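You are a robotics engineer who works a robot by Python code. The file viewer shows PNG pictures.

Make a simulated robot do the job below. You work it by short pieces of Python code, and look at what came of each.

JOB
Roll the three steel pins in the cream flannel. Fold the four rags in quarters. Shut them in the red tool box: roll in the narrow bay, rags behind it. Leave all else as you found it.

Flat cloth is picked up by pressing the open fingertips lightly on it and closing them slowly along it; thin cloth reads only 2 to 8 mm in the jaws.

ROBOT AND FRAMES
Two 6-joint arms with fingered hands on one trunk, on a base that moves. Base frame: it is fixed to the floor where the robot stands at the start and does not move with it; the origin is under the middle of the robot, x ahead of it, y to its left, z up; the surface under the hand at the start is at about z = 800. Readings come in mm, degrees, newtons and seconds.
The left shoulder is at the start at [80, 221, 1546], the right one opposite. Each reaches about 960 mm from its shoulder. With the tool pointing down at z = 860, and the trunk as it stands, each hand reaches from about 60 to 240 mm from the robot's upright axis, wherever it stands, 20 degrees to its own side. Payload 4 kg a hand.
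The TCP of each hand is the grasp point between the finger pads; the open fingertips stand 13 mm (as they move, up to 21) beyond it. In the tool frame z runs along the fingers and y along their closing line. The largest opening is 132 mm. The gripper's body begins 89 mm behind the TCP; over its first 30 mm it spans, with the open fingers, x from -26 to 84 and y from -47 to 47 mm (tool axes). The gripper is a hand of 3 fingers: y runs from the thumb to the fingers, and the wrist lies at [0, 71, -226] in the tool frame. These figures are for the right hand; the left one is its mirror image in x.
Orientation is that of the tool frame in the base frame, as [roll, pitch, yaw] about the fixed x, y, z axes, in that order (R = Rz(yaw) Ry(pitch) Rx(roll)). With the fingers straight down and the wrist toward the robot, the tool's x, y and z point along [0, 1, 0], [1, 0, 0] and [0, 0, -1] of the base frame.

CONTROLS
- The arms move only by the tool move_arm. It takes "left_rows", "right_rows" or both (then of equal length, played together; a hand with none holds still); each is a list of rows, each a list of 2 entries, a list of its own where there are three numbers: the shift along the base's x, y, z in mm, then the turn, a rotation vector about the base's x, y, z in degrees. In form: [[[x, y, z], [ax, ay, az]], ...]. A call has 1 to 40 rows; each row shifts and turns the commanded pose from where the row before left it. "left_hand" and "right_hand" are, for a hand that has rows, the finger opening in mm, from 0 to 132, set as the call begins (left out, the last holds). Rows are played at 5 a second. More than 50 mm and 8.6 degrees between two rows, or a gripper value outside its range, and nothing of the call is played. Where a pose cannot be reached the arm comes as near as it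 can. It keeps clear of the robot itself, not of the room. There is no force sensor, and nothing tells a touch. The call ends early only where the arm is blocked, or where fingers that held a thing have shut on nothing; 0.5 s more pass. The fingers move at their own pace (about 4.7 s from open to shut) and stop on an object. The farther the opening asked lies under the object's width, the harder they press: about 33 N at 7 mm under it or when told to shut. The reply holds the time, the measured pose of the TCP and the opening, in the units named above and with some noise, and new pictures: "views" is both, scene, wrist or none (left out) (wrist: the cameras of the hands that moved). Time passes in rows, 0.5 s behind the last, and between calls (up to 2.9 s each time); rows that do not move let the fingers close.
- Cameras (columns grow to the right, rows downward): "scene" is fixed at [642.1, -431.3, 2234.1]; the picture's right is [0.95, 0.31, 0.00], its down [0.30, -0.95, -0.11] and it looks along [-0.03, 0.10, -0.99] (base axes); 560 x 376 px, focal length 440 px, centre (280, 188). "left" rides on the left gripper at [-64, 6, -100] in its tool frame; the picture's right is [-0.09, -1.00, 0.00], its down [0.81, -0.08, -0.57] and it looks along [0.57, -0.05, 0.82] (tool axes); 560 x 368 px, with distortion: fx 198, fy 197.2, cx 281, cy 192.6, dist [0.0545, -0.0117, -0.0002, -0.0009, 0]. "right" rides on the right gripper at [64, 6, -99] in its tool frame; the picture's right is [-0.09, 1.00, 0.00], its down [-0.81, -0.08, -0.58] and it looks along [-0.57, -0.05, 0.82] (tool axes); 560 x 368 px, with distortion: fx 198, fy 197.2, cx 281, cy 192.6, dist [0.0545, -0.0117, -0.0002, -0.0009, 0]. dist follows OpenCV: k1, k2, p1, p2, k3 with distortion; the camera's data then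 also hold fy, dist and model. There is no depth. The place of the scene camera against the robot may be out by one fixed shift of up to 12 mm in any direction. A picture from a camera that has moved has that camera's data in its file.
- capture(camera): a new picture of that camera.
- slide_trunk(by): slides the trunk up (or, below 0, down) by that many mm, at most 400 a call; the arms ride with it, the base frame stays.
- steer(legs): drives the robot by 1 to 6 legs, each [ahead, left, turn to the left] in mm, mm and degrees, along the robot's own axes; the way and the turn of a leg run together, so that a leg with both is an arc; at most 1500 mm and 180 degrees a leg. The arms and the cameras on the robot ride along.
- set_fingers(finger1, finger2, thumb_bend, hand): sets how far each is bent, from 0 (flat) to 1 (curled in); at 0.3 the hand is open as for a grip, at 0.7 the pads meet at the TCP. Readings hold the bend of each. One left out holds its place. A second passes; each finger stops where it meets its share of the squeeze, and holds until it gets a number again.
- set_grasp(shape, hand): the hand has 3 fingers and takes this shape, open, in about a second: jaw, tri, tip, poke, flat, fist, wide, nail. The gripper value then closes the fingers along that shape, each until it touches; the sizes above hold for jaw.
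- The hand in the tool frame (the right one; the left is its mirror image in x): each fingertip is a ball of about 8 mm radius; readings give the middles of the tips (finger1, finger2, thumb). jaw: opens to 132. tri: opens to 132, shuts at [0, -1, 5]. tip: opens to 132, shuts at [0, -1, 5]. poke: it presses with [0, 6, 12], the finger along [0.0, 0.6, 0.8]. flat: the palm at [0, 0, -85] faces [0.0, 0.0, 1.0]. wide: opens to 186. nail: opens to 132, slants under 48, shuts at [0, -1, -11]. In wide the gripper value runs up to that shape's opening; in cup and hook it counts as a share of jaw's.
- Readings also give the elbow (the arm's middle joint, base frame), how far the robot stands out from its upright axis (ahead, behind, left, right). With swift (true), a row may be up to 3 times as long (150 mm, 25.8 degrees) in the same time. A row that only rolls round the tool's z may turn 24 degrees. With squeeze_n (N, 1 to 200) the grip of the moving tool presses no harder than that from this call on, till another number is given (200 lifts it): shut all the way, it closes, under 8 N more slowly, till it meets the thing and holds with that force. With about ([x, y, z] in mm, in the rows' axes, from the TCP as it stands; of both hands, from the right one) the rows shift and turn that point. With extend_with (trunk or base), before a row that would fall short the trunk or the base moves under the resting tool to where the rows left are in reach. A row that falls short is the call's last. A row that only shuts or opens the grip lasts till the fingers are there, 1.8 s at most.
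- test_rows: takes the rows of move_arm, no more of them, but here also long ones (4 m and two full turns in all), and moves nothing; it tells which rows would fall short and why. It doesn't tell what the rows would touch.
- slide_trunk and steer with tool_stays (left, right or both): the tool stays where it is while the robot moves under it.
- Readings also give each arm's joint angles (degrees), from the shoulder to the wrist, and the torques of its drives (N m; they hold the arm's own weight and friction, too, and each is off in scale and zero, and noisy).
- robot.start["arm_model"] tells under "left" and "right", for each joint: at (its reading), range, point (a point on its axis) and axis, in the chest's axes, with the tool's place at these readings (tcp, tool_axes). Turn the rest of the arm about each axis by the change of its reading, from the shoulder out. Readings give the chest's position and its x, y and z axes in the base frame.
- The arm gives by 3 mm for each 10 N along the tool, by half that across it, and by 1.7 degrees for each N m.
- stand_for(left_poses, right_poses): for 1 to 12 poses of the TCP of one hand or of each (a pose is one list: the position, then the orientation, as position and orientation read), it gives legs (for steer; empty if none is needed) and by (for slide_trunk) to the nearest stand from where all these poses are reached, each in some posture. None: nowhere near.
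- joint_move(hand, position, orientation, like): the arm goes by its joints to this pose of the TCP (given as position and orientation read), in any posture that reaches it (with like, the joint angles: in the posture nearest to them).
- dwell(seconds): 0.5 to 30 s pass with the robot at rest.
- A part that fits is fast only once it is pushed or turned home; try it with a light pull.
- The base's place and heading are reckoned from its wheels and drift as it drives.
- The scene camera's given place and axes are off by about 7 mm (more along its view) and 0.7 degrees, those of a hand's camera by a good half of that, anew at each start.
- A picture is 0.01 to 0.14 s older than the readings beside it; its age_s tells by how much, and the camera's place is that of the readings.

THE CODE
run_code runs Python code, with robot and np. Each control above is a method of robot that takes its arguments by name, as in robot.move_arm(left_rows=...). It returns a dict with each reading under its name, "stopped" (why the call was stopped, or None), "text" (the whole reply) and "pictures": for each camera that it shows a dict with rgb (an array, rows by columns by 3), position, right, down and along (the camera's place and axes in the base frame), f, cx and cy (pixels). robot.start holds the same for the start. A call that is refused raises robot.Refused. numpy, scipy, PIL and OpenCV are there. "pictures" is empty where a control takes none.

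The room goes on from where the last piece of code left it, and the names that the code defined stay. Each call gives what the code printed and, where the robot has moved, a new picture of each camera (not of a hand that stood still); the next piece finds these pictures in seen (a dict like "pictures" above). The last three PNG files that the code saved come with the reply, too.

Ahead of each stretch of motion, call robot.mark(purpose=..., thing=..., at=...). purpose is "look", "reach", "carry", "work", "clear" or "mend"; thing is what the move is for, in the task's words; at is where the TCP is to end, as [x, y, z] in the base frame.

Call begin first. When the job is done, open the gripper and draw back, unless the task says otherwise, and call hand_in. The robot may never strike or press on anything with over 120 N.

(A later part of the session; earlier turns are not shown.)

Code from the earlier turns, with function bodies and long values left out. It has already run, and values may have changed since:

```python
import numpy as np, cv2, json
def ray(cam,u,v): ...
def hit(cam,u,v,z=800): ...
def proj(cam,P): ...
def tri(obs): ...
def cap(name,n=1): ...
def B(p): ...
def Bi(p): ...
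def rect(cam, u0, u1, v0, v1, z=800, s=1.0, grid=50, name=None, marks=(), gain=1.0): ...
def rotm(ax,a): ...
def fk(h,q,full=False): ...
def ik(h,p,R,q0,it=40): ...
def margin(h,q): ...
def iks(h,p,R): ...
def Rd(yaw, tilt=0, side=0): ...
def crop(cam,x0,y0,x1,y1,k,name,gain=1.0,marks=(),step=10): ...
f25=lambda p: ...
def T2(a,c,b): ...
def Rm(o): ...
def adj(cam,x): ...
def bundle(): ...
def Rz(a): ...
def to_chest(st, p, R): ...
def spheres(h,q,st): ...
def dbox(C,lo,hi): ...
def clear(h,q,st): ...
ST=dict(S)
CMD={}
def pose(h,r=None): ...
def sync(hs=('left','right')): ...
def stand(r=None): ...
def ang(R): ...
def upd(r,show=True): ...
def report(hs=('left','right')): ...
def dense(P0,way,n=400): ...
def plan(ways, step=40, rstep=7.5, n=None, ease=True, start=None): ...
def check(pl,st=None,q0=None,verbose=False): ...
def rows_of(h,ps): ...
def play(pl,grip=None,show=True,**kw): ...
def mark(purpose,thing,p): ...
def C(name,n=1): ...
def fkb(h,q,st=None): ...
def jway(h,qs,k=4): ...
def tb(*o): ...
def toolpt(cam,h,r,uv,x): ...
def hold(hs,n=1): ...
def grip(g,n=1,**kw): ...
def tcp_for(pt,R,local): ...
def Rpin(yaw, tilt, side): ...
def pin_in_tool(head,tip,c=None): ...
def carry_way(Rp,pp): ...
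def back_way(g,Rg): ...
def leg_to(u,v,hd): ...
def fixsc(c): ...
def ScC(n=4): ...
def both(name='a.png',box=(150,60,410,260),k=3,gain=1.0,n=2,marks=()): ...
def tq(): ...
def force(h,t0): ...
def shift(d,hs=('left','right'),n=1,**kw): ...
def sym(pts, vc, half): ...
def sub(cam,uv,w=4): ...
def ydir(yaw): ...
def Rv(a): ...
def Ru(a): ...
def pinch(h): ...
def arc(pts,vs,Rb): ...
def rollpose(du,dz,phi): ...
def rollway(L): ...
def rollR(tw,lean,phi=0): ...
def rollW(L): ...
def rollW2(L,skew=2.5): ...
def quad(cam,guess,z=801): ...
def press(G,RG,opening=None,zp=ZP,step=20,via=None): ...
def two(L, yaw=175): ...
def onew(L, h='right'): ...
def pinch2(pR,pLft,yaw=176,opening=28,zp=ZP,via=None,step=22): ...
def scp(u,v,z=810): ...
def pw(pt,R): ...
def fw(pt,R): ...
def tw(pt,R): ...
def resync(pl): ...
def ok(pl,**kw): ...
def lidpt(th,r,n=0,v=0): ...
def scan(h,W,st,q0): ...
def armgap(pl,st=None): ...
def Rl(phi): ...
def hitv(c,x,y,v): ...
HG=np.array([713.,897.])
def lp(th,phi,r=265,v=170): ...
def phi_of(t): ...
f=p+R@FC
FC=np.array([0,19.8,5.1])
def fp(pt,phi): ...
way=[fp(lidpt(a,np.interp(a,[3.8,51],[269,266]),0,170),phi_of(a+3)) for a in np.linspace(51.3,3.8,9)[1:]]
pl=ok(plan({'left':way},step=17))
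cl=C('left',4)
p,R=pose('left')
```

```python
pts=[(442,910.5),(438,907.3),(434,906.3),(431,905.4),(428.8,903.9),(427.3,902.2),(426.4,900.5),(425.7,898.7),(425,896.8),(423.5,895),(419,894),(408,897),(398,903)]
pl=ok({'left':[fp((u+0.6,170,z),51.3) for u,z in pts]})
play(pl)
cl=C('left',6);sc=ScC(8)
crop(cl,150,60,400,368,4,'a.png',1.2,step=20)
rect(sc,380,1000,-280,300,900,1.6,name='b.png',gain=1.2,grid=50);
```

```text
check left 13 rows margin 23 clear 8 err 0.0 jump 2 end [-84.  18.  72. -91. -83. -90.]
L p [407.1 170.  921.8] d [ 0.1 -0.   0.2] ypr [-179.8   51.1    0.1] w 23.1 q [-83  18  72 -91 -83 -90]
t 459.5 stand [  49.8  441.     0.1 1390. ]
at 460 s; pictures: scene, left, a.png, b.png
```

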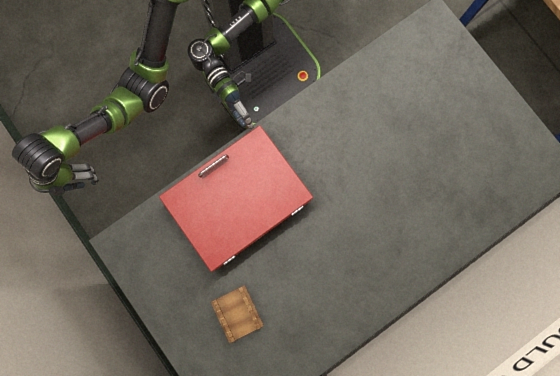

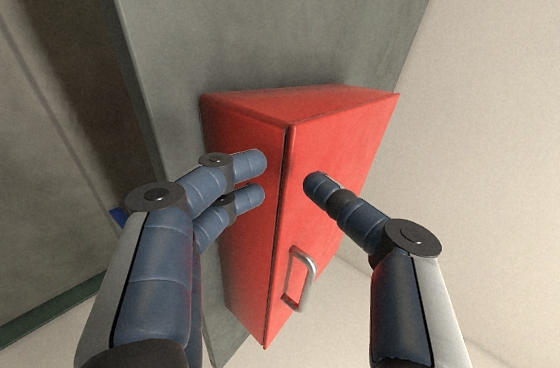

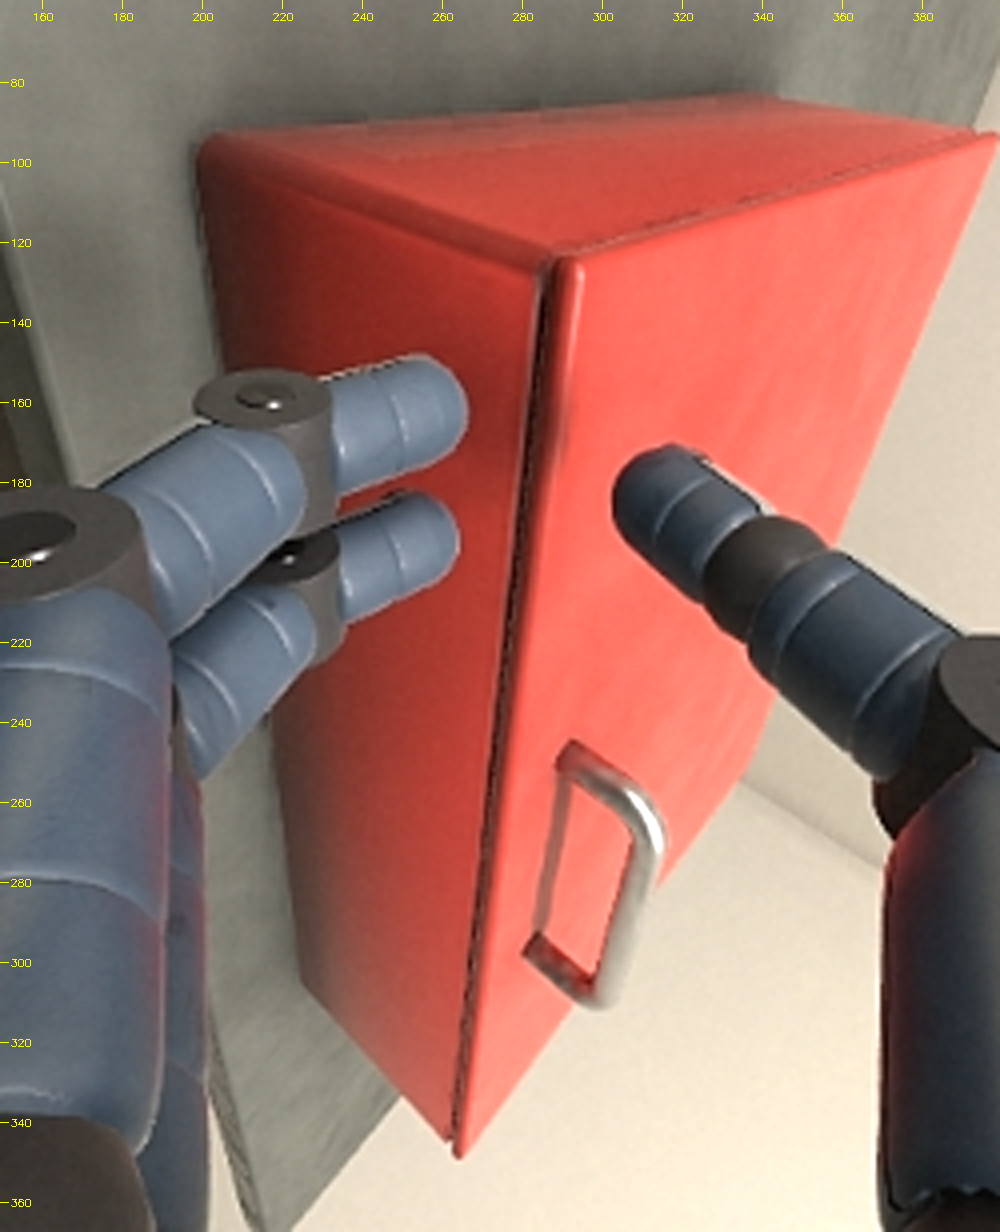

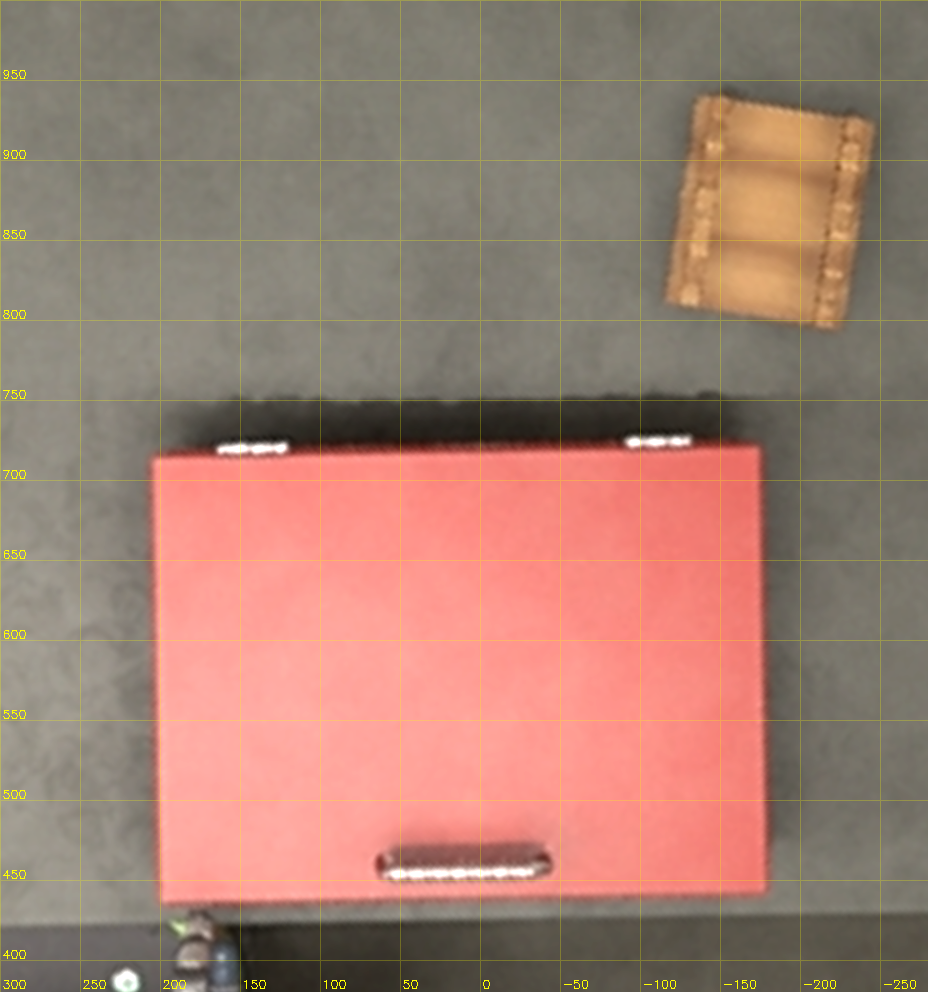

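```python
W={'left':[pw((398,260,955),Rv(44)@Rd(-178)),pw((430,430,1000),Rv(26)@Rd(-170))]}
pl=ok(plan(W,step=36));print(armgap(pl))
pl['right']=[CMD['right']]*len(pl['left'])
mark('clear','tool box lid',pl['left'][-1][0])
play(pl,grip={'left':70,'right':70})
cl=C('left',4);cr=C('right',4);sc=ScC(6)
crop(cr,280,40,560,260,4,'a.png',1.3,step=20)
rect(sc,350,1150,-450,1000,800,0.9,name='b.png',gain=1.1,grid=100);
```

```text
check left 10 rows margin 13 clear 36 err 0.0 jump 9 end [ -61.  -10.  134.  -58.  -87. -125.]
[86, 91, 102, 110, 119, 134, 147, 162, 178, 185]
L p [ 426.7  429.7 1004.3] d [-0.  -0.2 -0.2] ypr [-171.    25.9    4.2] w 70.0 q [ -61  -10  134  -58  -87 -125]
R p [ 330.4 -285.1 1084.8] d [ 0.9  0.2 -0.8] ypr [ 80.1 -14.8  -4.7] w 69.3 q [  70   36   98   -9 -110 -154]
t 462.6 stand [  49.8  441.     0.1 1390. ]
at 463 s; pictures: scene, right, left, a.png, b.png
```

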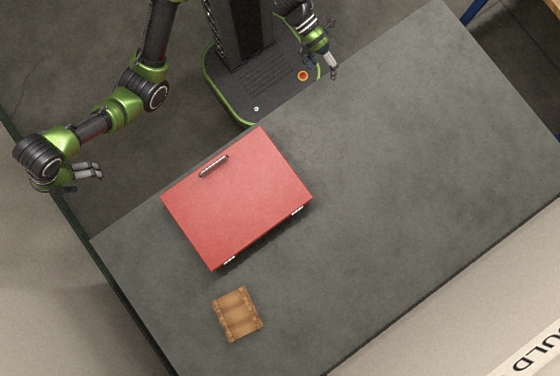

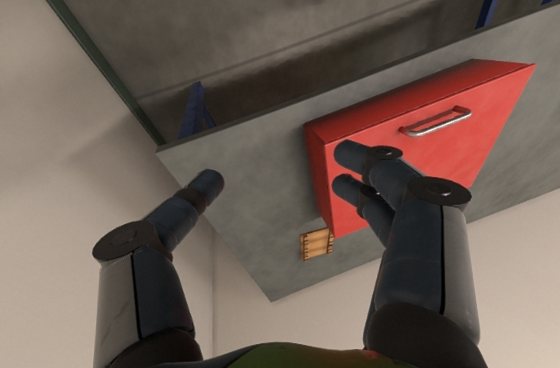

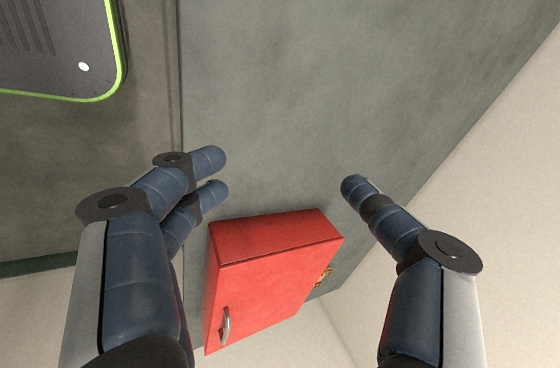

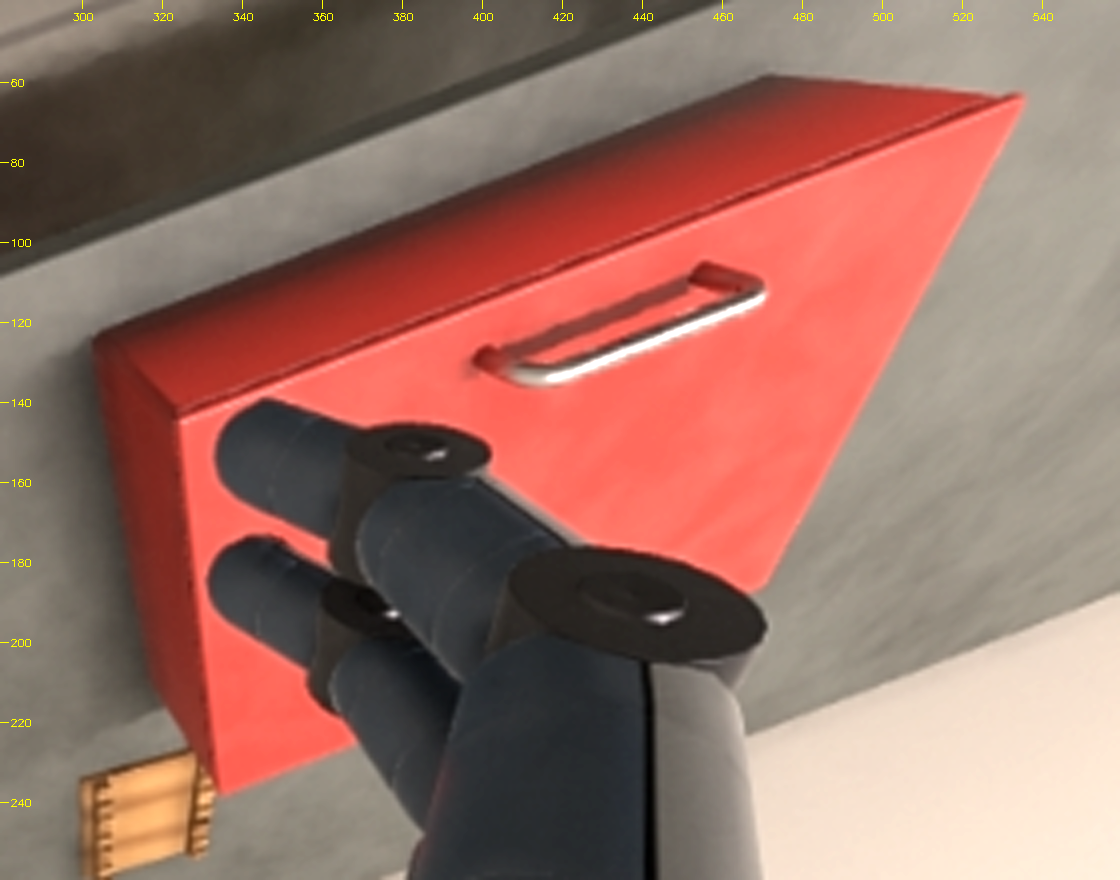

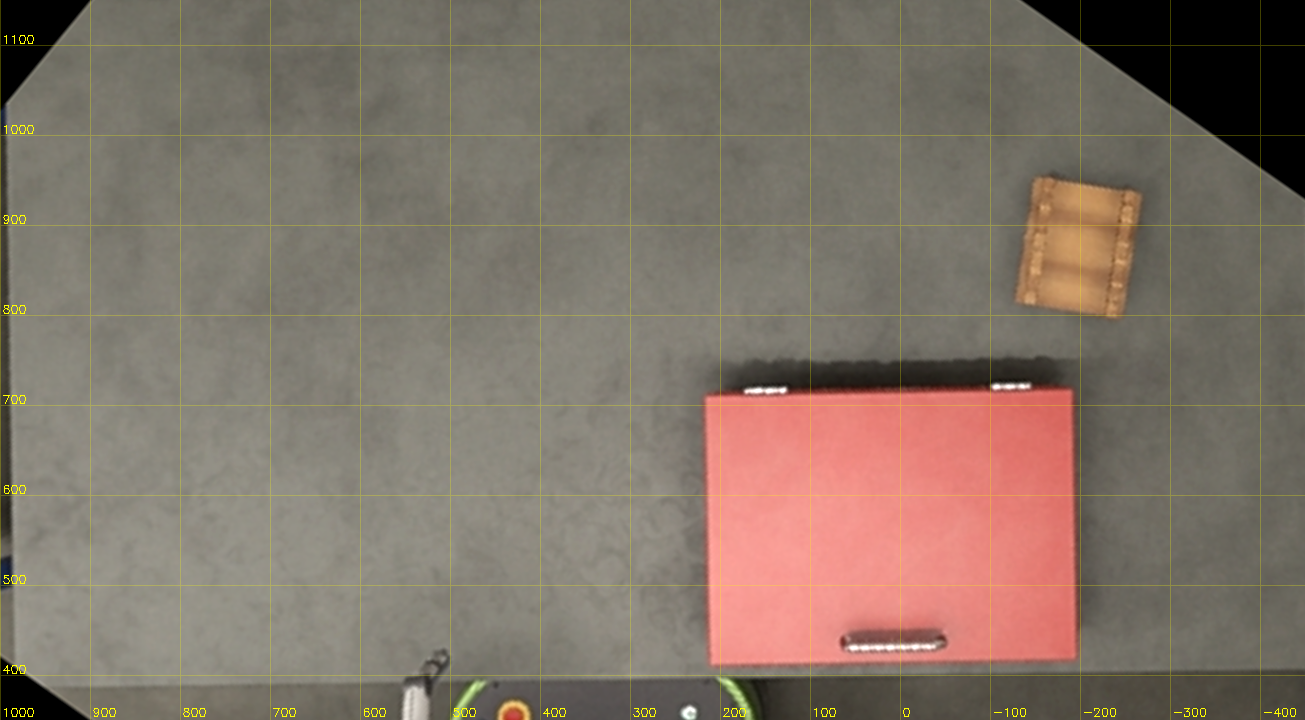

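Request:
hand_in()

```text
Handed in.
```

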